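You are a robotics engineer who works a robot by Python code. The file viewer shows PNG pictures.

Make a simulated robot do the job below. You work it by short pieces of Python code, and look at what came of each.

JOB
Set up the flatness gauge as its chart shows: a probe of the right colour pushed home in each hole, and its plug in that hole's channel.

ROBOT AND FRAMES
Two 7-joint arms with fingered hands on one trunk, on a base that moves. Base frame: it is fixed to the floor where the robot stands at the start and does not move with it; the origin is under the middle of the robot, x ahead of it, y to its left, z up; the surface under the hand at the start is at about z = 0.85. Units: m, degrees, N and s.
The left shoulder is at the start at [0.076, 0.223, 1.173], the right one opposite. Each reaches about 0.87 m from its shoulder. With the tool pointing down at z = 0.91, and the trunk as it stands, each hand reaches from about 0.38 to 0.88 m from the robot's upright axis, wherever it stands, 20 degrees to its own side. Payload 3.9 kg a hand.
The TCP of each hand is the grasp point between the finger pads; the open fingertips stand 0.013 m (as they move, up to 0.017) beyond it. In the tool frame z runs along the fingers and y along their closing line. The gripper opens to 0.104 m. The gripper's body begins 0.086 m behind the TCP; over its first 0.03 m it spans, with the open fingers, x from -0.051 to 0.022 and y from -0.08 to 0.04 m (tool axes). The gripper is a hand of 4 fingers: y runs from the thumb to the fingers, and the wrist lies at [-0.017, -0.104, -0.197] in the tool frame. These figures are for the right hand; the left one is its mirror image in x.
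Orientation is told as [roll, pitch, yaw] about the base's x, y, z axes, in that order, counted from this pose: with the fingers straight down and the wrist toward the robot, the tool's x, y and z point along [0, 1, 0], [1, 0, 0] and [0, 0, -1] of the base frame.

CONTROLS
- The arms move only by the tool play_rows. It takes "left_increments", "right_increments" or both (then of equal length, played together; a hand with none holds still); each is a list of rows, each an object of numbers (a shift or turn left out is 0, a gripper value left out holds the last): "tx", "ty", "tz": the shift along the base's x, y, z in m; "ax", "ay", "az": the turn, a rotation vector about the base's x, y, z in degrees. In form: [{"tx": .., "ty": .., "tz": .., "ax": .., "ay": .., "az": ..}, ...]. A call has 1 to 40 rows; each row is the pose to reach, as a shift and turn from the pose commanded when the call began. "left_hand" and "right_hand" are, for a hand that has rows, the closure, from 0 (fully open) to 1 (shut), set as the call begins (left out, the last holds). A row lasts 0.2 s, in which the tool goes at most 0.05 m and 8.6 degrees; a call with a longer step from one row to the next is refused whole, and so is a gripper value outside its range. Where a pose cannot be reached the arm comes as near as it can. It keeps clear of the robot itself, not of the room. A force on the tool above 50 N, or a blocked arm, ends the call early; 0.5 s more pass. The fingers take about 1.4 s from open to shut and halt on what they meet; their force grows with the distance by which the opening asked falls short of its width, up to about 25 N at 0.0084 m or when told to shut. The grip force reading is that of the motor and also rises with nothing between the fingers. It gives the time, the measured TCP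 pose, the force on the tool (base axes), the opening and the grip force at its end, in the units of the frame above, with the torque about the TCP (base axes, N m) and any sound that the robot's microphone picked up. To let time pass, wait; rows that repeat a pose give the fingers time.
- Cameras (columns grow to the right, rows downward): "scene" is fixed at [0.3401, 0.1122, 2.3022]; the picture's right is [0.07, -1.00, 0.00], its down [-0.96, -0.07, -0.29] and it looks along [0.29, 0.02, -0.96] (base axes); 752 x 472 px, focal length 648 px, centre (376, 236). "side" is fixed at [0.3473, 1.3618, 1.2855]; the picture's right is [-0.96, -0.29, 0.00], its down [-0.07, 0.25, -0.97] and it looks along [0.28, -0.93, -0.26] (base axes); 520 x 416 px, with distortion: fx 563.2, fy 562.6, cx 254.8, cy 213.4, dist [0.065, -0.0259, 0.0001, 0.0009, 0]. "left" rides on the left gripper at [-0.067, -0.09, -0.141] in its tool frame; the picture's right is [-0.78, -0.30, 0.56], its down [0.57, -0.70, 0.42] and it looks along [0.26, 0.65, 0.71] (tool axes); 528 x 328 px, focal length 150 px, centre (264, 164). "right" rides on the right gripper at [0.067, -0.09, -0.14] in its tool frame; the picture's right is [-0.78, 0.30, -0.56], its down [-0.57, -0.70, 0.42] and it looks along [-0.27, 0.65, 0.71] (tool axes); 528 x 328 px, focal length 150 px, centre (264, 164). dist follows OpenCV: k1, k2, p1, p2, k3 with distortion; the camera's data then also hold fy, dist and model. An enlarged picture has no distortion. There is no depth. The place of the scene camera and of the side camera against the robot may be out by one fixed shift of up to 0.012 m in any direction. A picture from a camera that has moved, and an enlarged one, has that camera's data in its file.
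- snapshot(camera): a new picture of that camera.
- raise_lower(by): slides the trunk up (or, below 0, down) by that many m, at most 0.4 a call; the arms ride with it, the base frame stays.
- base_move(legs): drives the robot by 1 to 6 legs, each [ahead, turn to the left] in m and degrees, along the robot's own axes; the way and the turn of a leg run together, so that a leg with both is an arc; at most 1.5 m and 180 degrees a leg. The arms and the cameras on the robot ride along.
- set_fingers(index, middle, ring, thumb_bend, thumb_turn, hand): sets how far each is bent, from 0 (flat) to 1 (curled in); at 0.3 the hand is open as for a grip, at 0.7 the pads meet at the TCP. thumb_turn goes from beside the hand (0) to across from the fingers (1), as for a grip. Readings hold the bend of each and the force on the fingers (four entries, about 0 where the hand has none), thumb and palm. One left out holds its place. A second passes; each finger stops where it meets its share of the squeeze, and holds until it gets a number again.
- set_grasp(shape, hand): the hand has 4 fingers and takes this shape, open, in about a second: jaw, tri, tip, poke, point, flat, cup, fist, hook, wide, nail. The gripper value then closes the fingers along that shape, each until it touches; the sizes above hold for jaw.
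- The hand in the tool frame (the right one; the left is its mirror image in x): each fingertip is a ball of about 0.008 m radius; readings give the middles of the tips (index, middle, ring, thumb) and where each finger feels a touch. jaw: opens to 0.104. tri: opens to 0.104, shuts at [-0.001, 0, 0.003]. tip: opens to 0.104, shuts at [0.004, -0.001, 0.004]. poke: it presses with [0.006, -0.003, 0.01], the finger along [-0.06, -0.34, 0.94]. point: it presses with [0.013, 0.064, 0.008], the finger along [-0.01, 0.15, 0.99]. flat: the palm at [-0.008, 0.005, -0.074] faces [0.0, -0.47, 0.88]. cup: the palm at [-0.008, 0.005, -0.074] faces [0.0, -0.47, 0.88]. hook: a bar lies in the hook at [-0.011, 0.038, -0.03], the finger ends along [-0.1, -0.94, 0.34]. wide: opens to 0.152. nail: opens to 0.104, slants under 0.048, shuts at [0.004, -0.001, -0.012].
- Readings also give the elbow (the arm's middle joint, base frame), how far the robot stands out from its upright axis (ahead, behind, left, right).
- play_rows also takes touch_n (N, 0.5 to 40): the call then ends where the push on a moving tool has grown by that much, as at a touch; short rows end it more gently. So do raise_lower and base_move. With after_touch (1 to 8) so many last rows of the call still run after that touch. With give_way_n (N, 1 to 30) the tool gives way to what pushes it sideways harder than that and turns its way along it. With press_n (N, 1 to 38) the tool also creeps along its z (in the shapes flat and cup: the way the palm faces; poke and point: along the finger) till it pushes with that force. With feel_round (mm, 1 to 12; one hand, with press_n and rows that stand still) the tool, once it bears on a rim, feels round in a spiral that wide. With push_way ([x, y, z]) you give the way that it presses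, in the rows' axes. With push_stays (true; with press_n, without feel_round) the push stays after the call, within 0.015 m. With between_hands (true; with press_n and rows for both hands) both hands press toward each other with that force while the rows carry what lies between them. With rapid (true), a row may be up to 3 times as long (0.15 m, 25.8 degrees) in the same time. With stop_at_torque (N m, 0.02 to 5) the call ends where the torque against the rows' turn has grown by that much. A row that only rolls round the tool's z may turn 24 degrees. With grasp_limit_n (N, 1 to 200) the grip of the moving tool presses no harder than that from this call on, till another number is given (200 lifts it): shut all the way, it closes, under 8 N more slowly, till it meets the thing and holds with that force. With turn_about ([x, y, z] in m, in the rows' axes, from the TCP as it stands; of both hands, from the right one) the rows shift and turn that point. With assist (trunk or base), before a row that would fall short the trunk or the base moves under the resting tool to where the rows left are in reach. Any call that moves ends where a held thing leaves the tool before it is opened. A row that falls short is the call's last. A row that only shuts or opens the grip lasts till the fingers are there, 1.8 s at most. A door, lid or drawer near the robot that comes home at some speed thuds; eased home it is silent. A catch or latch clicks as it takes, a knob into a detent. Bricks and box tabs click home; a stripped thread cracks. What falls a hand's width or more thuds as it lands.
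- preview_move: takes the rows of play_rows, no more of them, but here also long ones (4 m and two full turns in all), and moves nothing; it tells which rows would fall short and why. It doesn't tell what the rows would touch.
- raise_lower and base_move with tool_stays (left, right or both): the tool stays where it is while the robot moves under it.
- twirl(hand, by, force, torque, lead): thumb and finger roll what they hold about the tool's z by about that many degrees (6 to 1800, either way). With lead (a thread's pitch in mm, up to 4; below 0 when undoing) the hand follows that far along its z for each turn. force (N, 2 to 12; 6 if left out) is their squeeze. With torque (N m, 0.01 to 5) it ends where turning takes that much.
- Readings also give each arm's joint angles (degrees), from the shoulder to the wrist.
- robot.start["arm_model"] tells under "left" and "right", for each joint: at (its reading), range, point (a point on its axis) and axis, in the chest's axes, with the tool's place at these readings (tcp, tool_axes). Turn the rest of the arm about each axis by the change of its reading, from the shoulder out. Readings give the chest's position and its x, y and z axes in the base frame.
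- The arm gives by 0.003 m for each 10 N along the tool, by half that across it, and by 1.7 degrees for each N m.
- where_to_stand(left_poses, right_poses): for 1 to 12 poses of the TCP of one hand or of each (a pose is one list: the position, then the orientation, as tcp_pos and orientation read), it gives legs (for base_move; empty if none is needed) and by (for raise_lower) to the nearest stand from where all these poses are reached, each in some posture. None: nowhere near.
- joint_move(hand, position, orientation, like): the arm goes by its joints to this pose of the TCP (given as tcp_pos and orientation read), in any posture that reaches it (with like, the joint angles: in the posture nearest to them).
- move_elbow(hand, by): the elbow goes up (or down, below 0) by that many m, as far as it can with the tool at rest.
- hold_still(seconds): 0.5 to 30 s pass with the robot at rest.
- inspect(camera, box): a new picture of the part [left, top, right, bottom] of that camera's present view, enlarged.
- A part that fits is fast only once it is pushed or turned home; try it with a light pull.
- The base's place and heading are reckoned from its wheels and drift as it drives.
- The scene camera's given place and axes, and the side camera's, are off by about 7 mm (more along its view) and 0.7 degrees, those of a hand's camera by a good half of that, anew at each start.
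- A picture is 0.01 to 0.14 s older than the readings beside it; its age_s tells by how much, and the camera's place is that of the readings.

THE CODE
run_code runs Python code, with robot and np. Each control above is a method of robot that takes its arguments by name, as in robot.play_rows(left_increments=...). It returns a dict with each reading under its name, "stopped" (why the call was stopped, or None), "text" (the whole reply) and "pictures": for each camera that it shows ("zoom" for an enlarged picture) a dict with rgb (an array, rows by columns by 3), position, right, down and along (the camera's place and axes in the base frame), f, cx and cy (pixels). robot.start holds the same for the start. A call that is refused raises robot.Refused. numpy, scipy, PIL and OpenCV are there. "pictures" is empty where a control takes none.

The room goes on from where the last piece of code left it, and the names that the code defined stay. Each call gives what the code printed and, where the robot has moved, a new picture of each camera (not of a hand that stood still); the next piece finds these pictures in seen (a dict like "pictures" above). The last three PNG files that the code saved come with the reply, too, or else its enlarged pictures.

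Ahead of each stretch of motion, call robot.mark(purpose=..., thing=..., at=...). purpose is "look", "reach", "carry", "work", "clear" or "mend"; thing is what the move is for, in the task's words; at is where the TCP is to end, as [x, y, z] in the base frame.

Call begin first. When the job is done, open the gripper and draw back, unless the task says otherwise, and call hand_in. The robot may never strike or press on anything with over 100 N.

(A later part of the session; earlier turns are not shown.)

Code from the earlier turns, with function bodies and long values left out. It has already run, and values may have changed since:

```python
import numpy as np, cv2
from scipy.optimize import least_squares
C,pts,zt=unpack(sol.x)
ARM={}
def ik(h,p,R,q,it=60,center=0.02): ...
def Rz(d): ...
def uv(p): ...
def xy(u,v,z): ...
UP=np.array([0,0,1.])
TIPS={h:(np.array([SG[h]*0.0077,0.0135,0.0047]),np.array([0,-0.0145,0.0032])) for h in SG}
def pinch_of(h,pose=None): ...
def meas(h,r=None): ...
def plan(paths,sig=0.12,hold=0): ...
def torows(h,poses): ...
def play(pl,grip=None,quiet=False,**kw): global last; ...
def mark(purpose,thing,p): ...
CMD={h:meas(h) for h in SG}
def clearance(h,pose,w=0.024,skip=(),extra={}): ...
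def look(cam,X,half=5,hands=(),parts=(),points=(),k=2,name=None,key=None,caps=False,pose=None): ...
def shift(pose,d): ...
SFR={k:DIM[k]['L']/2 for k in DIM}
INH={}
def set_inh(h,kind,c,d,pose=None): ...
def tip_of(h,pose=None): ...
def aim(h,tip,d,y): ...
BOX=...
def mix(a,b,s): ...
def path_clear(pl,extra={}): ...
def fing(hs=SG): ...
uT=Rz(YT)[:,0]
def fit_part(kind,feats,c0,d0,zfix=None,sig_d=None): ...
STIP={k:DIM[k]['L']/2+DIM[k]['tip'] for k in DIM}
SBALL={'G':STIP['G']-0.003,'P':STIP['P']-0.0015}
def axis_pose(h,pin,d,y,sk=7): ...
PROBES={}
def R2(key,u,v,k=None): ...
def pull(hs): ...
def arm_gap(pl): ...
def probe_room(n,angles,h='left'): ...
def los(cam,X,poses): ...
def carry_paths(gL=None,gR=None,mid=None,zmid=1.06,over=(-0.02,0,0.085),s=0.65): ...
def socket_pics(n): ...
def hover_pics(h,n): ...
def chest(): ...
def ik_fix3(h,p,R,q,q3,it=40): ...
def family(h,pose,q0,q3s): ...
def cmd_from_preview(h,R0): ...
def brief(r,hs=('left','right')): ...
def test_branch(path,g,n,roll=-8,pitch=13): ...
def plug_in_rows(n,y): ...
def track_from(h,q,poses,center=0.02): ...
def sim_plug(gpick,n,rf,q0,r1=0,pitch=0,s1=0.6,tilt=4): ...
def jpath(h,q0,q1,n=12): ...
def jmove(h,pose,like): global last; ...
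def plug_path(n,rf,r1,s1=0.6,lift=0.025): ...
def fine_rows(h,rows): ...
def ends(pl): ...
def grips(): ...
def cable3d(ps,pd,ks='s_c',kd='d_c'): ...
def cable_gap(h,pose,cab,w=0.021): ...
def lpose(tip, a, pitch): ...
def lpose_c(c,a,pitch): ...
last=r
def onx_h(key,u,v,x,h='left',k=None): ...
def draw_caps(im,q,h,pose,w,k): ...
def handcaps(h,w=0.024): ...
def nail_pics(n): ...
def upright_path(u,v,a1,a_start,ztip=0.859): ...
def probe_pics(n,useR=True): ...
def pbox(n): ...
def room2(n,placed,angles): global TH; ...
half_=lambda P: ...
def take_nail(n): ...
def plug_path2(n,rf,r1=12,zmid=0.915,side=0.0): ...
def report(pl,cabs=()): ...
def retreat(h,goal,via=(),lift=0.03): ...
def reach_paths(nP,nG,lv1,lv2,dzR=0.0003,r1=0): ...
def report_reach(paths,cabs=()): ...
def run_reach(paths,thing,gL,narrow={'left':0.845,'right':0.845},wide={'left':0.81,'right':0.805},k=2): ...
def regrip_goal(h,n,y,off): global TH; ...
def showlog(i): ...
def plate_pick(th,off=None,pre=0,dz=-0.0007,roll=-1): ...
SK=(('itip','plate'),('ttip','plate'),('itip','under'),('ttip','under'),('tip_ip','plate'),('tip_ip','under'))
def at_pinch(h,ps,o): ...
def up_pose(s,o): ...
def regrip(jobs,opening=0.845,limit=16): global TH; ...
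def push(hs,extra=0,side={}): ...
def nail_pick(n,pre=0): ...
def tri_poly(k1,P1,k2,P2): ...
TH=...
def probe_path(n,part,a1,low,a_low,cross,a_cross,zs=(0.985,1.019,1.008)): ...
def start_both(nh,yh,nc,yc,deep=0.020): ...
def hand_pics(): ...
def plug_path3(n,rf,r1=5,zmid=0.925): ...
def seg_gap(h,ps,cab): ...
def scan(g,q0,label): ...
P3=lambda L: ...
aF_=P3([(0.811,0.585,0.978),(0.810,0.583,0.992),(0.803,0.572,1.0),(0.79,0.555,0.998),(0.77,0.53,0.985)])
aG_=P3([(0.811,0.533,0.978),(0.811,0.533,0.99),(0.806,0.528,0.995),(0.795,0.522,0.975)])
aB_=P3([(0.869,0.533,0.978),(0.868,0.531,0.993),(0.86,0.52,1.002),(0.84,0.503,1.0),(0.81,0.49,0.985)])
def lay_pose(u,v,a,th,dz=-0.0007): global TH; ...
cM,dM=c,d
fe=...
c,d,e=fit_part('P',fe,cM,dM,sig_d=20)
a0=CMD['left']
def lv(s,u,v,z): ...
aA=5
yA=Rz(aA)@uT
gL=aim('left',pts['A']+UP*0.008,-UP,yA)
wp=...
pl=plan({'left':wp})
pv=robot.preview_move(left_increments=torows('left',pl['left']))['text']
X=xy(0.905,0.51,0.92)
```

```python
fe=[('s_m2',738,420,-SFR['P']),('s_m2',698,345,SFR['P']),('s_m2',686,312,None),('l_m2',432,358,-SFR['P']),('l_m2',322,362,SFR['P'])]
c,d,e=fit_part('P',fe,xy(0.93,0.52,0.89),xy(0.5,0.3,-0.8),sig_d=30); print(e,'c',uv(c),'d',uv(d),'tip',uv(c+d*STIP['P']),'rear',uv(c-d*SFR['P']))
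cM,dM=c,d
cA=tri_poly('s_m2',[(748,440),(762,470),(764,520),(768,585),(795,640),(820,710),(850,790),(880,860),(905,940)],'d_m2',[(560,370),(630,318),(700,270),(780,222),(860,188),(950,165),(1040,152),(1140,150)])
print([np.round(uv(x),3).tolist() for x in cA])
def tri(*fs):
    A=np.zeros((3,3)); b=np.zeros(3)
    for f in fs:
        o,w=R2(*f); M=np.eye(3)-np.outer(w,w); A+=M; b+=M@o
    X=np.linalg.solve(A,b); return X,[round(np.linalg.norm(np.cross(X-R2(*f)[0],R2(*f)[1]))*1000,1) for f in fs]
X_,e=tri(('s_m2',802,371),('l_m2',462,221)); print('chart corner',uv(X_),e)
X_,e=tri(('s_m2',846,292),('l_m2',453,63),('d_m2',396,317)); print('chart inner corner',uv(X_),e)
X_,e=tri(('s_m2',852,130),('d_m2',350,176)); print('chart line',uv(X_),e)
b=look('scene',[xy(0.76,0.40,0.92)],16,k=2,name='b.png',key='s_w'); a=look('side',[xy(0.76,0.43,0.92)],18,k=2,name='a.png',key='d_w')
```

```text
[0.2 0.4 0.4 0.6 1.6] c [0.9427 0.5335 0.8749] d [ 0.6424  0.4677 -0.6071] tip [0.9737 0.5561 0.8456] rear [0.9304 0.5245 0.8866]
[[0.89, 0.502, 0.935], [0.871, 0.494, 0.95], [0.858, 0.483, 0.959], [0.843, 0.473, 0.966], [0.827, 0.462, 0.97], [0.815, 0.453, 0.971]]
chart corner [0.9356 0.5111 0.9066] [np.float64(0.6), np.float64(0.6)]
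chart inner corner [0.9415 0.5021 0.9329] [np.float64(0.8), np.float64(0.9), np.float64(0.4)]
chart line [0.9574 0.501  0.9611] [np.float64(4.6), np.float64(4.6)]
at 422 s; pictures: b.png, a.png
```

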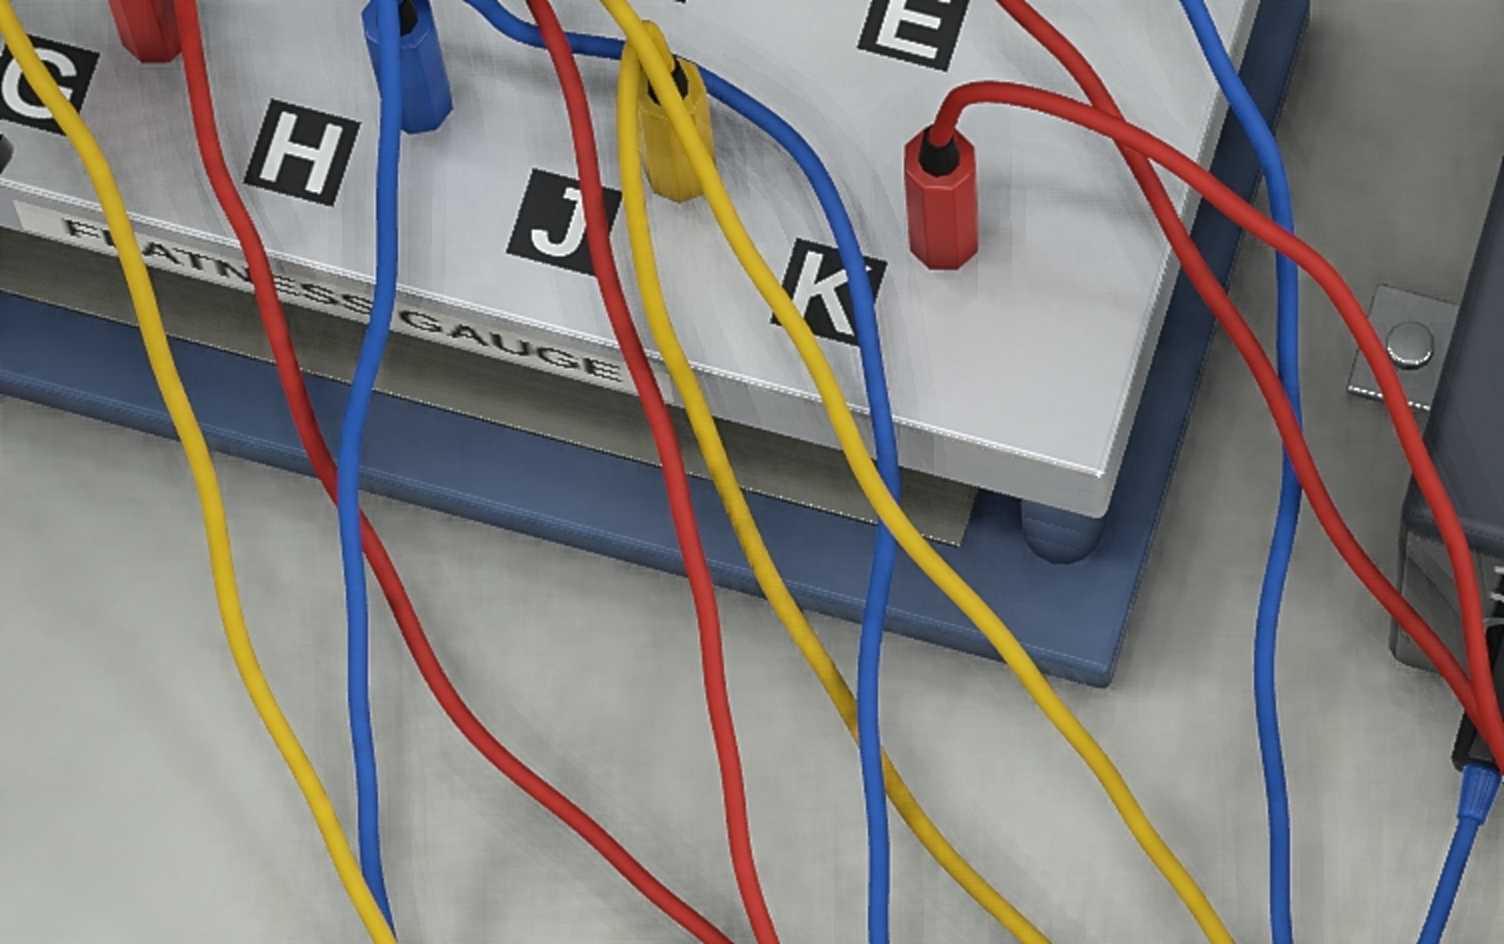

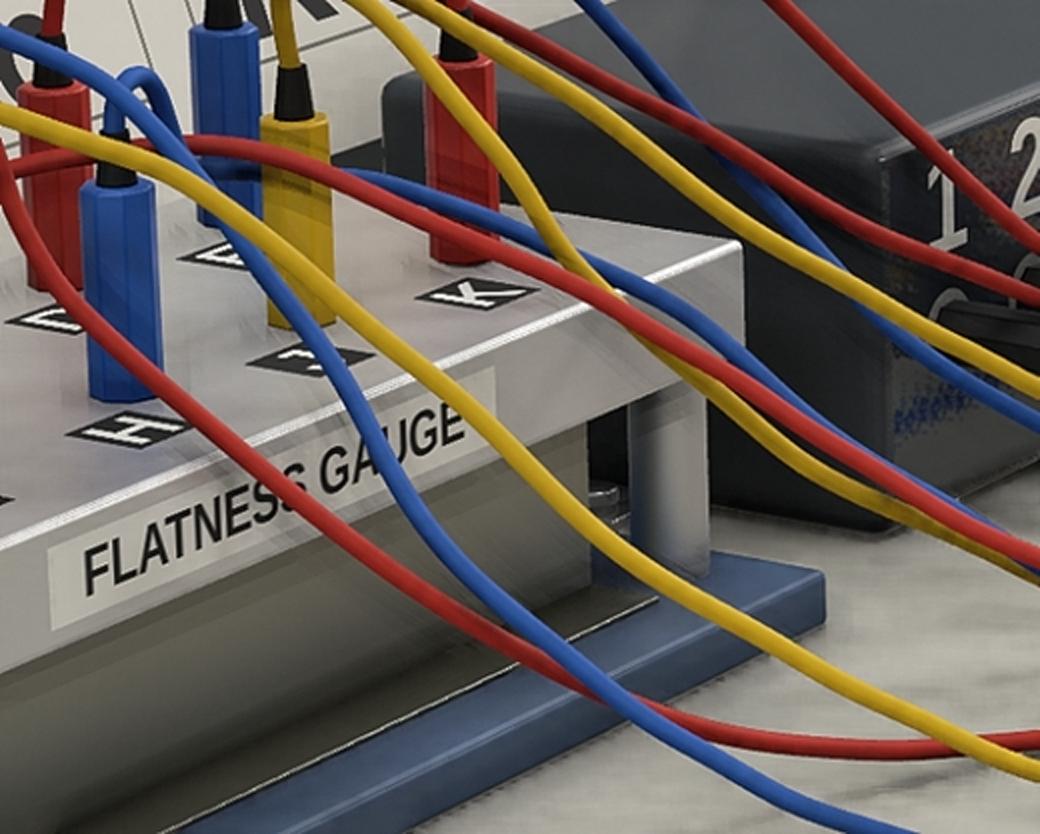

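```python
def fit_tip_on_table(fe,c0,d0):
    RY=[R2(*f[:3]) for f in fe]
    def rs(x):
        d=x[3:]/np.linalg.norm(x[3:]); c=x[:3]; r=[]
        for f,(o,w) in zip(fe,RY):
            sg=0.0005 if f[0][0] in 'sd' else 0.002
            if f[3] is None: n=np.cross(w,d); r.append([(c-o)@n/np.linalg.norm(n)/sg])
            else: r.append(np.cross(c+d*f[3]-o,w)/sg)
        r.append([((c+d*SBALL['P'])[2]-0.8515)/0.0005,np.linalg.norm(x[3:])-1]); return np.concatenate(r)
    s=least_squares(rs,np.r_[c0,d0],x_scale=[.001]*3+[.05]*3); return s.x[:3],s.x[3:]/np.linalg.norm(s.x[3:]),s.cost
cM,dM,co=fit_tip_on_table(fe,cM,dM); print(uv(cM),uv(dM),co)
prt=[('P',cM,dM,np.cross(dM,UP)/np.linalg.norm(np.cross(dM,UP)))]
b=look('scene',[cM],4,parts=prt,k=1,name='b.png'); c_=look('left',[cM],14,parts=prt,k=1,name='c.png')
BOX.pop('chart')
for i,(z0,z1) in enumerate([(0.9066,0.93),(0.93,0.96),(0.96,0.99),(0.99,1.03),(1.03,1.08),(1.08,1.2)]):
    BOX['chart%d'%i]=([0.935+(z0-0.9066)*0.22,0.091,z0],[0.942+(z1-0.9066)*0.30,0.5115,z1])
BOX['wall']=([1.056,-0.5,0.7],[1.2,1.2,2.0])
c_,Rb=chest(); print(uv(c_+Rb@ARM['left']['p'][1]))
def gpose(pin,d,y,th):
    global TH
    TH=th; g=axis_pose('left',pin,d,y,sk=0); TH=45; return g
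e1=np.cross(dM,UP); e1/=np.linalg.norm(e1); e1*=np.sign(e1@uT); e2=np.cross(dM,e1); e2*=np.sign(e2[2])
res=[]
for s in (-0.009,0.0,0.01):
  for rho in range(-60,61,15):
    y0=e1*np.cos(np.radians(rho))+e2*np.sin(np.radians(rho))
    for sig in (-10,0,10,20,30,40):
      y=y0*np.cos(np.radians(sig))+dM*np.sin(np.radians(sig)); d=dM*np.cos(np.radians(sig))-y0*np.sin(np.radians(sig))
      for th in (0,15,30,45,60):
        g=gpose(cM+dM*s,d,y,th); cl=clearance('left',g,0.024,extra=PROBES); m=min([v[0] for v in cl.values()]+[20])
        res.append((m,s,rho,sig,th,cl,g))
res.sort(key=lambda r:-r[0])
q0=np.radians(last['left_joint angles'])
for r in [r for r in res if r[0]>=2][:40]:
    q,e,mg=ik('left',Rb.T@(r[6][0]-c_),Rb.T@r[6][1],q0); print(r[:5],'ik err %.3f'%e,np.round(np.degrees(q)).astype(int),r[5])
```

```text
[0.9405 0.5323 0.8798] [ 0.6435  0.4672 -0.6064] 1.9301852972722573
[0.1744 0.493  1.2741]
(19, 0.01, 0, 0, 15) ik err 0.164 [ 64  26 -38  20  92 -59 -42] {'gbase': (20, 'tip_ip'), 'table': (19, 'mr'), 'chart1': (19, 'palm'), 'chart2': (19, 'palm')}
(17, 0.01, 0, 10, 15) ik err 0.174 [ 66  22 -48  13  93 -61 -33] {'plate': (17, 'thumb'), 'table': (17, 'idx')}
(15, -0.009, -15, 0, 0) ik err 0.225 [ 68  25 -47  17  92 -81 -34] {'plate': (17, 'tip_ip'), 'under': (20, 'tip_ip'), 'table': (15, 'mr'), 'chart0': (19, 'itip'), 'chart1': (18, 'palm'), 'chart2': (15, 'palm')}
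(15, 0.01, 0, -10, 15) ik err 0.196 [ 59  28 -33  28  91 -69 -48] {'gbase': (19, 'tip_ip'), 'table': (17, 'tip_ip'), 'chart1': (15, 'idx'), 'chart2': (18, 'palm')}
(14, -0.009, -15, 10, 0) ik err 0.216 [ 70  23 -53  12  92 -79 -27] {'plate': (14, 'tip_ip'), 'under': (17, 'tip_ip'), 'table': (16, 'mr'), 'chart1': (20, 'palm'), 'chart2': (16, 'palm')}
(14, 0.0, 0, -10, 0) ik err 0.229 [ 61  28 -30  24  91 -80 -42] {'table': (14, 'mr'), 'chart0': (16, 'idip'), 'chart1': (19, 'idx')}
(14, 0.01, 0, 20, 15) ik err 0.159 [ 69  19 -56   7  93 -57 -24] {'plate': (16, 'thumb'), 'under': (19, 'tip_ip'), 'table': (14, 'idx')}
(13, -0.009, 0, 0, 0) ik err 0.194 [ 64  27 -32  20  91 -69 -35] {'plate': (13, 'tip_ip'), 'under': (13, 'tip_ip'), 'table': (18, 'mr'), 'chart0': (14, 'itip'), 'chart1': (17, 'idx')}
(13, 0.0, 0, 0, 0) ik err 0.200 [ 64  26 -32  19  91 -72 -35] {'under': (19, 'tip_ip'), 'table': (13, 'mr')}
(12, 0.0, 0, 10, 0) ik err 0.200 [ 66  24 -40  14  92 -73 -28] {'plate': (16, 'tip_ip'), 'under': (16, 'tip_ip'), 'table': (12, 'mr')}
(12, 0.0, 0, 20, 0) ik err 0.191 [ 68  22 -47   9  93 -69 -20] {'plate': (13, 'tip_ip'), 'under': (14, 'tip_ip'), 'table': (12, 'mr')}
(12, 0.01, -15, -10, 15) ik err 0.215 [ 65  27 -47  23  91 -73 -49] {'table': (16, 'mr'), 'chart1': (13, 'palm'), 'chart2': (12, 'palm')}
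(12, 0.01, -15, 0, 15) ik err 0.191 [ 67  24 -51  18  92 -69 -42] {'table': (13, 'idx'), 'chart1': (15, 'palm'), 'chart2': (12, 'palm')}
(11, -0.009, -15, -10, 0) ik err 0.246 [ 66  28 -43  22  91 -80 -41] {'table': (15, 'mr'), 'chart0': (14, 'idx'), 'chart1': (15, 'idx'), 'chart2': (13, 'palm'), 'wall': (11, 'wrist')}
(11, -0.009, -15, 20, 0) ik err 0.203 [ 71  21 -58   9  92 -75 -19] {'plate': (11, 'tip_ip'), 'under': (14, 'tip_ip'), 'table': (16, 'idx'), 'chart2': (16, 'palm'), 'chart3': (17, 'cam'), 'chart4': (17, 'cam')}
(11, 0.0, -15, 20, 0) ik err 0.211 [ 71  20 -59   8  92 -74 -20] {'plate': (17, 'tip_ip'), 'under': (20, 'tip_ip'), 'table': (11, 'idx'), 'chart3': (13, 'cam'), 'chart4': (14, 'cam')}
(11, 0.0, 0, 10, 15) ik err 0.161 [ 66  23 -48  14  93 -61 -33] {'plate': (11, 'thumb'), 'under': (14, 'tip_ip'), 'chart1': (14, 'palm'), 'chart2': (11, 'palm')}
(11, 0.0, 0, 30, 0) ik err 0.171 [ 70  20 -53   5  93 -62 -10] {'plate': (11, 'tip_ip'), 'under': (13, 'tip_ip'), 'table': (12, 'mr')}
(11, 0.0, 15, -10, 0) ik err 0.196 [ 54  27 -13  30  91 -76 -42] {'plate': (15, 'wrist'), 'gbase': (11, 'tip_ip'), 'under': (18, 'tip_ip'), 'table': (14, 'tip_ip'), 'chart0': (13, 'itip'), 'chart1': (19, 'idx')}
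(10, 0.0, -15, 0, 0) ik err 0.234 [ 68  25 -47  17  92 -81 -35] {'table': (10, 'mr'), 'wall': (18, 'wrist')}
(10, 0.0, -15, 10, 0) ik err 0.225 [ 70  22 -53  12  92 -78 -28] {'plate': (20, 'tip_ip'), 'table': (10, 'mr')}
(10, 0.0, 0, 0, 15) ik err 0.168 [ 58  30 -40  33  91 -64 -34] {'plate': (14, 'thumb'), 'under': (17, 'tip_ip'), 'chart0': (20, 'itip'), 'chart1': (12, 'palm'), 'chart2': (10, 'palm')}
(10, 0.0, 15, 0, 0) ik err 0.180 [ 58  26 -19  23  91 -69 -36] {'plate': (10, 'wrist'), 'gbase': (11, 'tip_ip'), 'under': (13, 'thumb'), 'table': (15, 'mr'), 'chart0': (17, 'itip')}
(10, 0.01, -15, 10, 15) ik err 0.190 [ 69  21 -59  12  93 -68 -34] {'table': (10, 'idx'), 'chart1': (15, 'palm'), 'chart2': (10, 'palm')}
(10, 0.01, 0, 30, 15) ik err 0.145 [ 63  33 -67  36  88 -52   5] {'plate': (15, 'thumb'), 'under': (18, 'tip_ip'), 'table': (10, 'idx'), 'chart2': (19, 'palm')}
(9, -0.009, 0, -10, 0) ik err 0.221 [ 61  28 -30  25  91 -81 -41] {'plate': (19, 'tip_ip'), 'under': (17, 'tip_ip'), 'table': (20, 'mr'), 'chart0': (9, 'idip'), 'chart1': (12, 'idx'), 'chart2': (17, 'palm')}
(9, -0.009, 0, 10, 0) ik err 0.189 [ 66  24 -40  15  92 -73 -27] {'plate': (9, 'tip_ip'), 'under': (10, 'tip_ip'), 'table': (17, 'mr'), 'chart0': (17, 'itip')}
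(9, 0.0, 0, 20, 15) ik err 0.152 [ 69  19 -56   7  93 -58 -23] {'plate': (9, 'thumb'), 'under': (12, 'tip_ip'), 'table': (20, 'idx'), 'chart1': (15, 'palm'), 'chart2': (12, 'palm')}
(9, 0.0, 0, 30, 15) ik err 0.145 [ 64  30 -67  31  90 -57   2] {'plate': (9, 'thumb'), 'under': (11, 'tip_ip'), 'table': (16, 'idx'), 'chart1': (15, 'palm'), 'chart2': (12, 'palm')}
(9, 0.0, 0, 40, 0) ik err 0.153 [ 67  24 -59  17  92 -64   7] {'plate': (9, 'tip_ip'), 'under': (12, 'tip_ip'), 'table': (11, 'idx'), 'chart3': (10, 'cam'), 'chart4': (13, 'cam')}
(9, 0.0, 0, 40, 15) ik err 0.134 [ 66  32 -75  35  89 -56  17] {'plate': (9, 'tip_ip'), 'under': (11, 'tip_ip'), 'table': (13, 'idx'), 'chart1': (15, 'palm'), 'chart2': (11, 'palm'), 'chart3': (14, 'palm')}
(8, -0.009, -15, 30, 0) ik err 0.188 [ 73  18 -64   5  92 -70 -10] {'plate': (9, 'tip_ip'), 'under': (12, 'tip_ip'), 'table': (14, 'idx'), 'chart2': (16, 'palm'), 'chart3': (9, 'cam'), 'chart4': (8, 'cam')}
(8, 0.01, 0, -10, 0) ik err 0.236 [ 61  28 -30  23  91 -78 -43] {'table': (8, 'mr')}
(8, 0.01, 15, -10, 0) ik err 0.207 [ 54  27 -13  29  91 -76 -43] {'gbase': (12, 'tip_ip'), 'table': (8, 'tip_ip')}
(8, 0.01, 15, 0, 0) ik err 0.187 [ 58  26 -19  22  91 -66 -37] {'plate': (14, 'wrist'), 'gbase': (12, 'tip_ip'), 'under': (20, 'thumb'), 'table': (8, 'mr')}
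(7, 0.0, 0, -10, 15) ik err 0.186 [ 59  28 -33  29  91 -70 -47] {'plate': (18, 'thumb'), 'gbase': (20, 'tip_ip'), 'chart0': (14, 'idx'), 'chart1': (7, 'idx'), 'chart2': (10, 'palm')}
(7, 0.01, 0, 0, 0) ik err 0.211 [ 64  26 -33  18  92 -74 -36] {'table': (7, 'mr')}
(7, 0.01, 0, 40, 15) ik err 0.143 [ 66  32 -75  35  89 -55  17] {'plate': (16, 'thumb'), 'under': (18, 'tip_ip'), 'table': (7, 'idx'), 'chart2': (17, 'palm'), 'chart3': (14, 'cam')}
(7, 0.01, 15, 40, 15) ik err 0.121 [ 62  32 -66  35  89 -48  21] {'plate': (7, 'thumb'), 'under': (14, 'tip_ip'), 'table': (12, 'idx')}
(6, -0.009, 0, 20, 0) ik err 0.182 [ 69  22 -46  10  93 -69 -19] {'plate': (6, 'tip_ip'), 'under': (8, 'tip_ip'), 'table': (17, 'mr'), 'chart0': (19, 'itip')}
at 422 s; pictures: b.png, c.png
```

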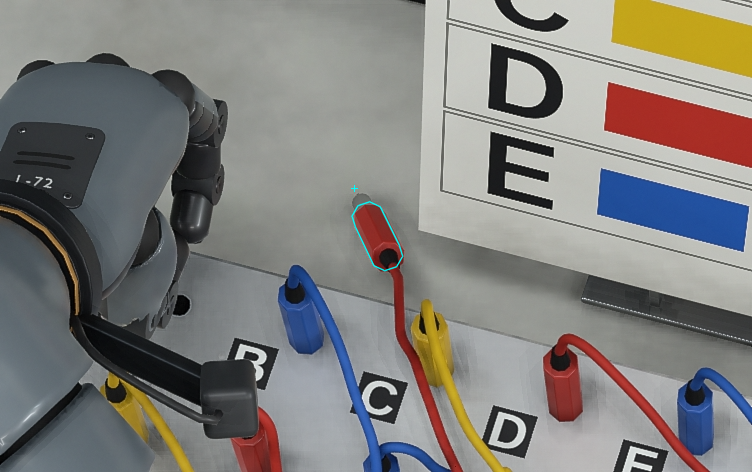

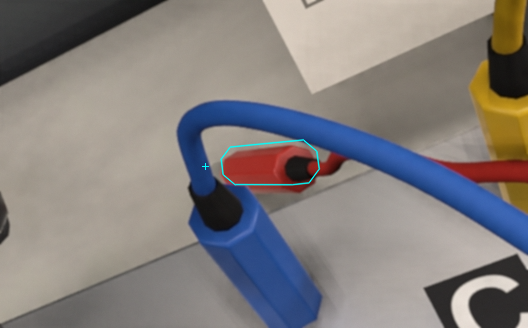

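```python
S_={'A':[(540,0),(570,70),(590,160),(600,250),(625,330),(660,420),(682,500),(700,600),(715,700),(730,800),(765,940)],
'J':[(630,100),(632,200),(650,300),(690,400),(735,510),(775,590),(830,680),(880,760),(950,850),(1035,940)],
'H':[(720,85),(800,150),(845,240),(868,340),(885,470),(882,570),(868,680),(872,800),(880,940)],
'C':[(615,0),(680,115),(720,215),(790,320),(835,410),(890,520),(1000,635),(1100,760),(1170,870),(1225,940)],
'B':[(388,20),(388,150),(385,300),(352,430),(348,530),(358,700),(370,880)],
'F':[(0,15),(90,150),(140,280),(200,460),(225,580),(250,680),(320,800),(385,940)],
'G':[(185,0),(205,150),(250,250),(290,380),(335,490),(390,590),(450,700),(560,800),(720,940)]}
D_={'A':[(10,165),(100,150),(200,145),(300,165),(400,205),(500,255),(600,300),(700,360),(800,425),(900,482),(1000,537),(1040,558),(1140,610)],
'J':[(300,-10),(350,0),(420,70),(480,140),(530,205),(580,270),(650,340),(720,400),(800,465),(900,510),(1000,562),(1100,610)],
'H':[(180,165),(260,172),(350,180),(450,207),(550,252),(650,295),(720,345),(800,410),(900,465),(1000,530),(1100,600)],
'C':[(200,-70),(300,-45),(400,0),(500,55),(600,118),(700,200),(800,265),(900,310),(1040,385),(1140,430)],
'B':[(0,38),(100,85),(170,145),(240,245),(310,345),(360,420),(420,510),(500,600),(600,685),(700,760),(830,830)],
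'F':[(0,115),(100,150),(200,190),(300,275),(400,360),(500,450),(600,540),(700,610),(800,665),(900,718),(1040,772)],
'G':[(5,190),(50,280),(130,360),(230,450),(330,535),(430,595),(530,655),(650,715),(750,738),(900,748),(1040,742)]}
CB={}
for k in S_:
    CB[k]=tri_poly('s_w',S_[k],'d_w',D_[k]); print(k,[np.round(uv(x),3).tolist() for x in CB[k]])
boot=cM-dM*0.028
cA_all=np.vstack([boot,cA[:-1],CB['A'][1:]]); sA=np.r_[0,np.cumsum(np.linalg.norm(np.diff(cA_all,axis=0),axis=1))]
for x,s in zip(cA_all,sA): print(np.round(uv(x),3),round(s,3))
b=look('scene',[xy(0.66,0.30,0.88)],28,k=2,name='b.png',key='s_w2')
```

```text
A [[0.821, 0.457, 0.97], [0.81, 0.448, 0.969], [0.796, 0.44, 0.964], [0.781, 0.434, 0.958], [0.77, 0.426, 0.951], [0.758, 0.416, 0.942], [0.746, 0.409, 0.934], [0.732, 0.402, 0.924], [0.717, 0.395, 0.913], [0.701, 0.388, 0.904], [0.681, 0.376, 0.89]]
J [[0.797, 0.43, 0.996], [0.783, 0.427, 0.983], [0.771, 0.421, 0.967], [0.762, 0.411, 0.947], [0.749, 0.4, 0.927], [0.74, 0.39, 0.914], [0.731, 0.377, 0.899], [0.721, 0.365, 0.89], [0.711, 0.348, 0.878], [0.702, 0.329, 0.864]]
H [[0.819, 0.422, 0.957], [0.813, 0.405, 0.952], [0.8, 0.393, 0.945], [0.785, 0.384, 0.937], [0.765, 0.375, 0.927], [0.749, 0.372, 0.916], [0.731, 0.369, 0.906], [0.711, 0.363, 0.895], [0.689, 0.356, 0.88]]
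C [[0.811, 0.437, 1.006], [0.797, 0.421, 0.996], [0.784, 0.41, 0.986], [0.773, 0.394, 0.972], [0.763, 0.383, 0.959], [0.75, 0.37, 0.943], [0.74, 0.346, 0.926], [0.726, 0.323, 0.909], [0.713, 0.305, 0.896]]
B [[0.805, 0.48, 0.982], [0.788, 0.477, 0.962], [0.769, 0.474, 0.937], [0.749, 0.476, 0.916], [0.734, 0.474, 0.901], [0.708, 0.466, 0.88], [0.679, 0.456, 0.863]]
F [[0.781, 0.544, 1.0], [0.765, 0.523, 0.987], [0.749, 0.511, 0.97], [0.726, 0.496, 0.944], [0.71, 0.488, 0.927], [0.697, 0.48, 0.914], [0.682, 0.463, 0.897], [0.663, 0.446, 0.881]]
G [[0.802, 0.519, 0.974], [0.784, 0.512, 0.949], [0.773, 0.502, 0.932], [0.756, 0.491, 0.913], [0.741, 0.479, 0.9], [0.729, 0.465, 0.887], [0.715, 0.45, 0.874], [0.704, 0.425, 0.864], [0.688, 0.389, 0.854]]
[0.922 0.519 0.897] 0.0
[0.89  0.502 0.935] 0.053
[0.871 0.494 0.95 ] 0.079
[0.858 0.483 0.959] 0.098
[0.843 0.473 0.966] 0.117
[0.827 0.462 0.97 ] 0.137
[0.81  0.448 0.969] 0.159
[0.796 0.44  0.964] 0.176
[0.781 0.434 0.958] 0.193
[0.77  0.426 0.951] 0.208
[0.758 0.416 0.942] 0.226
[0.746 0.409 0.934] 0.242
[0.732 0.402 0.924] 0.261
[0.717 0.395 0.913] 0.281
[0.701 0.388 0.904] 0.3
[0.681 0.376 0.89 ] 0.328
at 422 s; pictures: b.png
```

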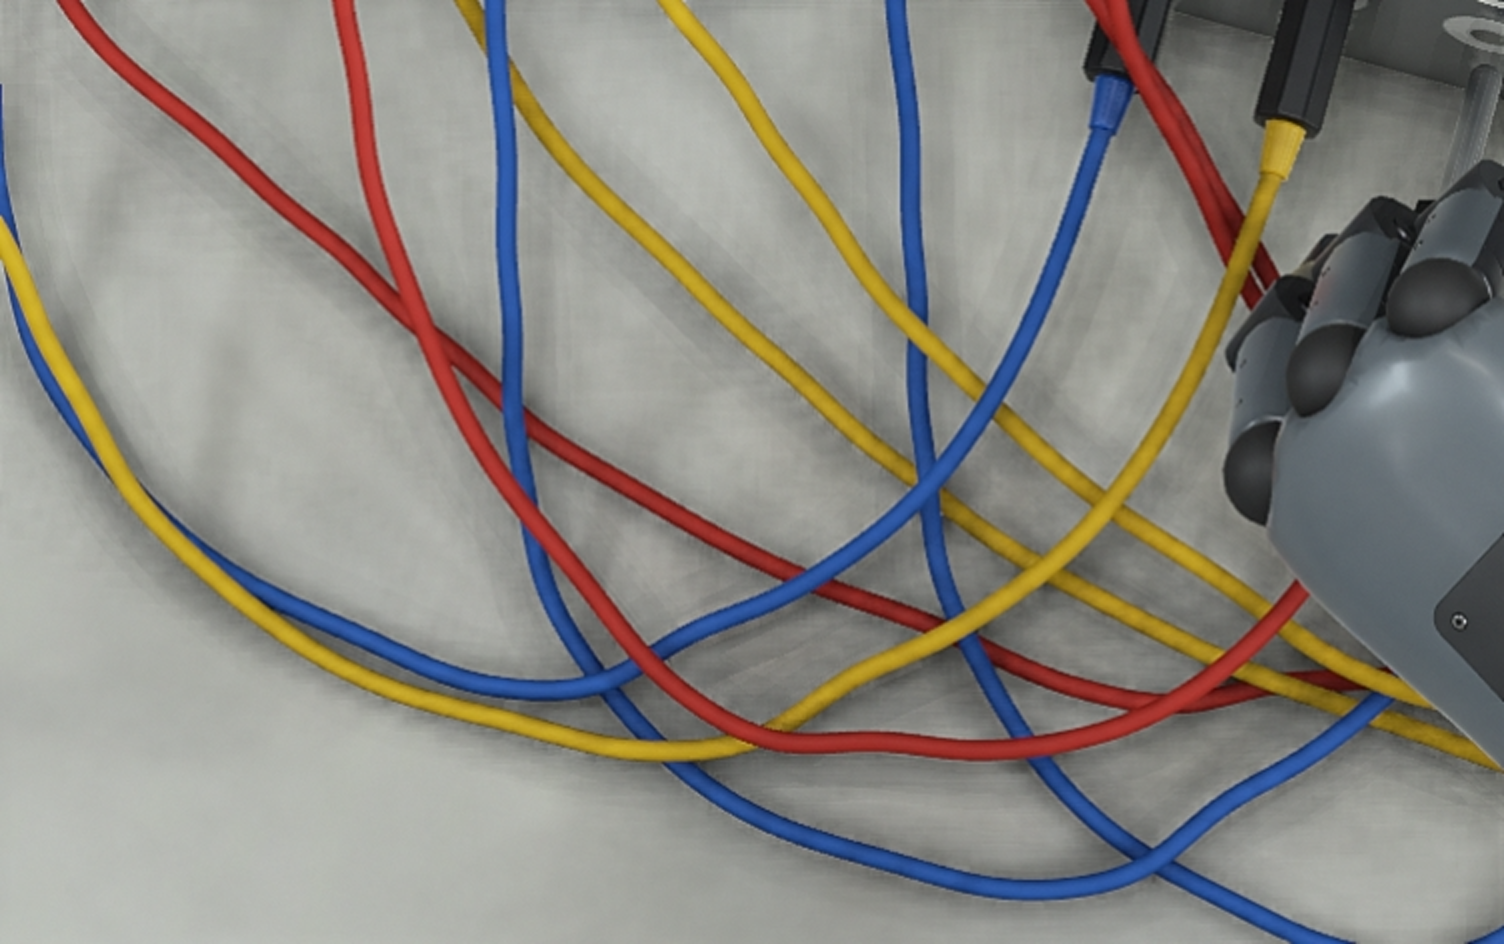

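```python
ext=P3([(0.665,0.363,0.878),(0.648,0.343,0.869),(0.628,0.305,0.865)])
cA_all=np.vstack([cA_all,ext]); sA=np.r_[0,np.cumsum(np.linalg.norm(np.diff(cA_all,axis=0),axis=1))]
CB['H']=np.vstack([CB['H'],P3([(0.66,0.35,0.865),(0.635,0.335,0.856)])]); CB['F']=np.vstack([CB['F'],P3([(0.64,0.41,0.868),(0.62,0.35,0.86)])]); CB['B']=np.vstack([CB['B'],P3([(0.645,0.42,0.856),(0.63,0.35,0.858)])])
def cab_at(s):
    f=lambda s:np.array([np.interp(s,sA,cA_all[:,j]) for j in range(3)]); t=f(s-0.015)-f(s+0.015); return f(s),t/np.linalg.norm(t)
TIPS_P=TIPS['left']; TIPS_C=(np.array([-0.0081,0.0075,-0.013]),np.array([0.0,-0.0095,-0.0138]))
def cpose(pin,d,y,th):
    TIPS['left']=TIPS_C; g=gpose(pin,d,y,th); TIPS['left']=TIPS_P; return g
def cab_gap_skip(g,cab,w,skip=('itip','ttip')):
    Y=np.vstack([cab[i]+np.linspace(0,1,10)[:,None]*(cab[i+1]-cab[i]) for i in range(len(cab)-1)]); p,R=g; best=(9,'')
    for n,a,b,rad in handcaps('left',w):
        if n in skip: continue
        X=p+(a+np.linspace(0,1,9)[:,None]*(b-a))@R.T; dd=np.linalg.norm(X[:,None]-Y[None],axis=2).min()-rad
        if dd<best[0]: best=(dd,n)
    return round(best[0]*1000),best[1]
res=[]; q0=np.radians(last['left_joint angles'])
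for s in (0.245,0.255,0.265,0.275,0.285):
  pin,d=cab_at(s); e1=np.cross(d,UP); e1/=np.linalg.norm(e1); e2=np.cross(e1,d)
  for th in (10,20,30,40):
    for rho in (-20,-10,0,10,20):
        y=e1*np.cos(np.radians(rho))+e2*np.sin(np.radians(rho)); g=cpose(pin,d,y,th)
        cg={k:cable_gap('left',g,CB[k],0.016) for k in 'JHCBFG'}; cg['A']=cab_gap_skip(g,cA_all,0.016,('itip','ttip','idip','tip_ip'))
        cl=clearance('left',g,0.016,extra=PROBES); m=min([v[0]-2 for v in cg.values()]+[v[0] for v in cl.values()])
        res.append((m,s,th,rho,{k:v for k,v in cg.items() if v[0]<15},cl,g))
res.sort(key=lambda r:-r[0])
for s in (0.245,0.255,0.265,0.275,0.285):
  for r in [r for r in res if r[1]==s][:4]:
    q,e,mg=ik('left',Rb.T@(r[6][0]-c_),Rb.T@r[6][1],q0) if False else ik('left',chest()[1].T@(r[6][0]-chest()[0]),chest()[1].T@r[6][1],q0)
    print(r[:6],'ik %.3f'%e,np.round(np.degrees(q)).astype(int))
```

```text
(-2, 0.245, 30, -10, {'J': (1, 'itip'), 'H': (3, 'idip'), 'C': (0, 'mr'), 'A': (13, 'mr')}, {'plate': (6, 'idx')}) ik 0.000 [ 33  44 -69  89 -44 -54  50]
(-3, 0.245, 30, 20, {'J': (4, 'itip'), 'C': (-1, 'idx'), 'A': (13, 'mr')}, {'plate': (17, 'itip'), 'table': (3, 'cam')}) ik 0.000 [  22   44  -50   79 -100  -34  111]
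(-3, 0.245, 40, -10, {'J': (1, 'itip'), 'H': (3, 'idip'), 'C': (-1, 'idx'), 'A': (13, 'mr')}, {'plate': (7, 'idx'), 'table': (7, 'cam')}) ik 0.000 [ 33  42 -70  84 -57 -55  55]
(-4, 0.245, 20, -10, {'J': (1, 'itip'), 'H': (2, 'idip'), 'C': (-2, 'mr'), 'A': (12, 'mr')}, {'plate': (4, 'idx')}) ik 0.000 [ 35  46 -68  93 -29 -53  46]
(0, 0.255, 20, 20, {'J': (6, 'itip'), 'C': (2, 'idx'), 'A': (12, 'mr')}, {}) ik 0.000 [  1   5  -9  82 -61  14  29]
(-1, 0.255, 10, 20, {'J': (5, 'itip'), 'C': (1, 'idx'), 'A': (10, 'mr')}, {}) ik 0.000 [  8  29 -28  86 -49   1  49]
(-3, 0.255, 30, 10, {'J': (4, 'itip'), 'H': (14, 'itip'), 'C': (-1, 'idx'), 'A': (13, 'mr')}, {'table': (8, 'cam')}) ik 0.000 [ 20  43 -52  83 -86 -33  90]
(-4, 0.255, 10, -10, {'J': (-1, 'itip'), 'H': (2, 'idx'), 'C': (-2, 'idx'), 'A': (10, 'mr')}, {'plate': (9, 'idx')}) ik 0.000 [ 36  48 -67  97 -16 -51  42]
(5, 0.265, 20, 20, {'J': (8, 'itip'), 'C': (7, 'idx'), 'A': (12, 'mr')}, {'table': (19, 'cam')}) ik 0.000 [  0   5 -10  83 -59  15  27]
(3, 0.265, 10, 20, {'J': (7, 'itip'), 'C': (5, 'idx'), 'A': (10, 'mr')}, {}) ik 0.000 [  7  28 -27  86 -49   2  47]
(2, 0.265, 30, 10, {'J': (5, 'itip'), 'H': (13, 'itip'), 'C': (4, 'idx'), 'A': (13, 'mr')}, {'table': (2, 'cam')}) ik 0.000 [ 20  43 -52  83 -89 -33  91]
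(1, 0.265, 20, 10, {'J': (5, 'itip'), 'H': (12, 'itip'), 'C': (3, 'idx'), 'A': (12, 'mr')}, {}) ik 0.000 [ 13  39 -41  87 -77 -18  78]
(8, 0.275, 20, 20, {'J': (10, 'itip'), 'H': (13, 'itip'), 'C': (12, 'idx'), 'A': (12, 'mr')}, {'table': (16, 'cam')}) ik 0.000 [ -1   6 -11  83 -59  15  28]
(7, 0.275, 10, 20, {'J': (9, 'itip'), 'H': (13, 'itip'), 'C': (11, 'idx'), 'A': (10, 'mr')}, {}) ik 0.000 [  6  29 -28  87 -48   2  47]
(5, 0.275, 20, 10, {'J': (7, 'itip'), 'H': (10, 'itip'), 'C': (9, 'idx'), 'A': (12, 'mr')}, {}) ik 0.000 [ 12  38 -40  87 -77 -17  77]
(4, 0.275, 10, 10, {'J': (6, 'itip'), 'H': (10, 'itip'), 'C': (7, 'idx'), 'A': (10, 'mr')}, {}) ik 0.000 [ 16  43 -46  92 -42 -18  54]
(9, 0.285, 20, 20, {'J': (12, 'itip'), 'H': (11, 'itip'), 'A': (12, 'mr')}, {'table': (14, 'cam')}) ik 0.000 [ -2   6 -11  84 -60  15  29]
(8, 0.285, 10, 20, {'J': (12, 'itip'), 'H': (11, 'itip'), 'A': (10, 'mr')}, {}) ik 0.000 [  5  29 -29  88 -48   2  48]
(7, 0.285, 20, 10, {'J': (10, 'itip'), 'H': (9, 'itip'), 'C': (14, 'idx'), 'A': (12, 'mr')}, {}) ik 0.000 [ 11  38 -41  88 -75 -18  76]
(6, 0.285, 10, 10, {'J': (9, 'itip'), 'H': (8, 'itip'), 'C': (13, 'idx'), 'A': (10, 'mr')}, {}) ik 0.000 [ 15  43 -46  93 -41 -19  54]
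at 422 s; pictures: none, as the robot has not moved
```

```python
CMD['left']=cmd_from_preview('left',CMD['left'][1])
pin,dC=cab_at(0.275); e1=np.cross(dC,UP); e1/=np.linalg.norm(e1); e2=np.cross(e1,dC)
yCb=e1*np.cos(np.radians(7))+e2*np.sin(np.radians(7)); nC=np.cross(yCb,dC); nC*=-np.sign(nC[2])
gC=cpose(pin+nC*0.0008,dC,yCb,12); print(uv(pin),uv(dC),uv(gC[1][:,2]),uv(nC))
def lv(s,u,v,z): return at_pinch('left',mix(CMD['left'],gC,s),xy(u,v,z))
wp=[lv(0.08,0.862,0.578,1.03)+(0.12,34),lv(0.4,0.79,0.52,1.055)+(0.16,40),lv(0.85,0.715,0.43,0.985)+(0.16,40),shift(gC,-nC*0.03)+(0.1,34),shift(gC,-nC*0.01)+(0.06,),gC+(0.03,)]
pl=plan({'left':wp})
ALLC=[('F',aF_),('G',aG_),('B',aB_)]+[(k,CB[k]) for k in 'JHCBFG']
for ps in pl['left']: print(np.round(uv(pinch_of('left',ps)[0]),3),clearance('left',ps,0.018,extra=PROBES),min((cable_gap('left',ps,c,0.018),k) for k,c in ALLC),cable_gap('left',ps,cA_all,0.018))
tr=arm_gap(pl)
print(np.round(track_from('left',last['left_joint angles'],fine_rows('left',pl['left']),0.0)[::6]).astype(int))
print(robot.preview_move(left_increments=torows('left',pl['left']))['text'][:40])
```

```text
left [[0.2, -0.3, 0.2], [0.0, 0.5, -0.1], [-0.1, -0.1, -0.4], [-0.1, -0.1, 0.3]]
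[0.7213 0.397  0.9163] [0.7734 0.3541 0.5257] [ 0.7147  0.1511 -0.6829] [ 0.5252  0.1064 -0.8443]
[0.87  0.578 0.994] {'prF': (16, 'tip_ip')} ((14, 'tip_ip'), 'F') (87, 'itip')
[0.867 0.578 1.009] {} ((18, 'tip_ip'), 'F') (95, 'itip')
[0.857 0.573 1.027] {} ((24, 'tip_ip'), 'F') (103, 'itip')
[0.838 0.558 1.038] {} ((29, 'tip_ip'), 'F') (101, 'itip')
[0.814 0.539 1.047] {} ((35, 'tip_ip'), 'F') (97, 'itip')
[0.792 0.52  1.05 ] {} ((41, 'ttip'), 'F') (93, 'itip')
[0.773 0.5   1.039] {} ((42, 'ttip'), 'F') (81, 'itip')
[0.756 0.479 1.023] {} ((43, 'ttip'), 'F') (67, 'itip')
[0.738 0.458 1.007] {} ((39, 'idx'), 'J') (56, 'itip')
[0.722 0.438 0.991] {} ((40, 'idx'), 'C') (51, 'itip')
[0.714 0.422 0.975] {} ((38, 'idx'), 'C') (43, 'itip')
[0.711 0.409 0.96 ] {} ((32, 'idx'), 'C') (34, 'itip')
[0.709 0.399 0.945] {} ((25, 'idx'), 'C') (27, 'itip')
[0.712 0.395 0.934] {} ((18, 'idx'), 'C') (17, 'ttip')
[0.717 0.396 0.925] {} ((10, 'idx'), 'C') (10, 'ttip')
[0.72  0.396 0.919] {} ((7, 'idx'), 'C') (8, 'ttip')
[0.722 0.397 0.916] {} ((5, 'idx'), 'C') (8, 'ttip')
[0.723 0.397 0.915] {} ((5, 'idx'), 'C') (8, 'ttip')
axis gap between arms min 0.216 at row 14 {'left': 'err 0.0000 margin 35', 'right': 'err 0.0000 margin 52'}
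[[ 49  49 -49  70  40 -47  47   0]
 [ 46  56 -48  84  36 -48  48   0]
 [ 35  63 -47 104  16 -45  51   0]
 [ 24  59 -50 109 -12 -38  52   0]
 [ 19  51 -52 103 -32 -31  52   0]
 [ 18  45 -50  95 -41 -25  55   0]]
every row is in reach
left fingertips at
at 422 s; pictures: scene, side
```

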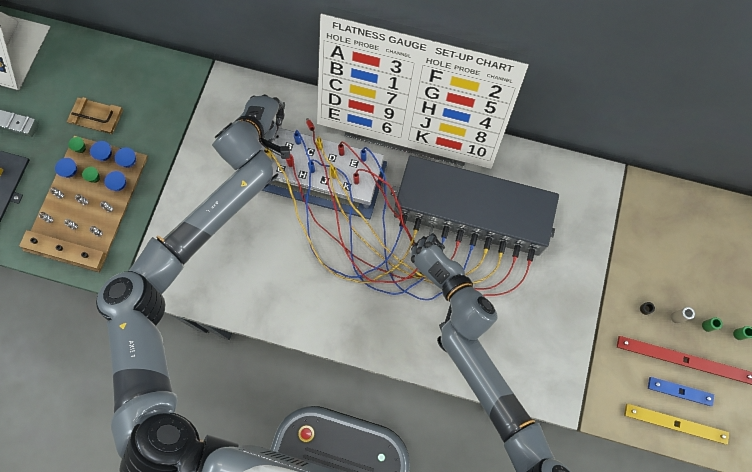

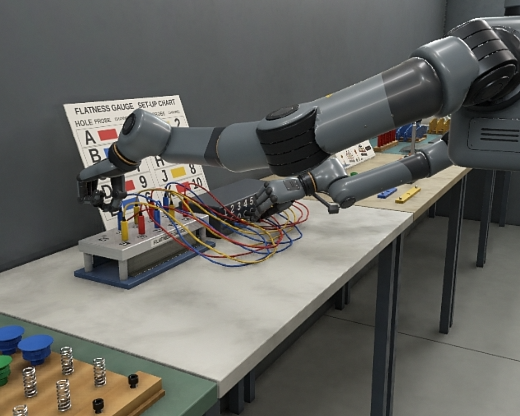

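```python
mark('mend','cable of the fallen red probe, to lift it out from behind the gauge',gC[0])
play(pl,{'left':0.835})
fing()
P_=[cab_at(s)[0] for s in (0.245,0.26,0.275,0.29,0.305)]
a=look('side',[pin],10,hands=['left'],points=P_,k=2,name='a.png',key='d_m2'); b=look('right',[pin],14,hands=['left'],points=P_,k=2,name='b.png',key='r_m2'); c_=look('left',[pin],25,hands=['left'],points=P_,k=2,name='c.png',key='l_m2')
```

```text
t 426.4 | stop: - | []
  left pinch [0.7226 0.3971 0.9166] err [-0.2  0.3  1.4] 0.2° F [-0.4 -0.1 -0.1] w 0.0167 ff [0. 0. 0. 0.] q [ 18  44 -49  94 -42 -24  54]
left [[-0.009, 0.0167, -0.0121], [0.0, -0.0171, -0.0137]] touch None [0.0, 0.0, 0.0, 0.0, 0.0, 0.1] [0.73, 0.93, 0.95, 0.5, 1.0]
right [[0.0085, 0.0098, 0.004], [-0.0003, -0.0122, 0.0032]] touch [[0.0075, 0.0055, 0.005], None, None, [0.0036, -0.0071, 0.005]] [7.5, 0.0, 0.0, 0.0, 7.4, 0.0] [0.68, 1.0, 1.0, 0.68, 1.0]
at 426 s; pictures: scene, left, side, a.png, b.png, c.png
```

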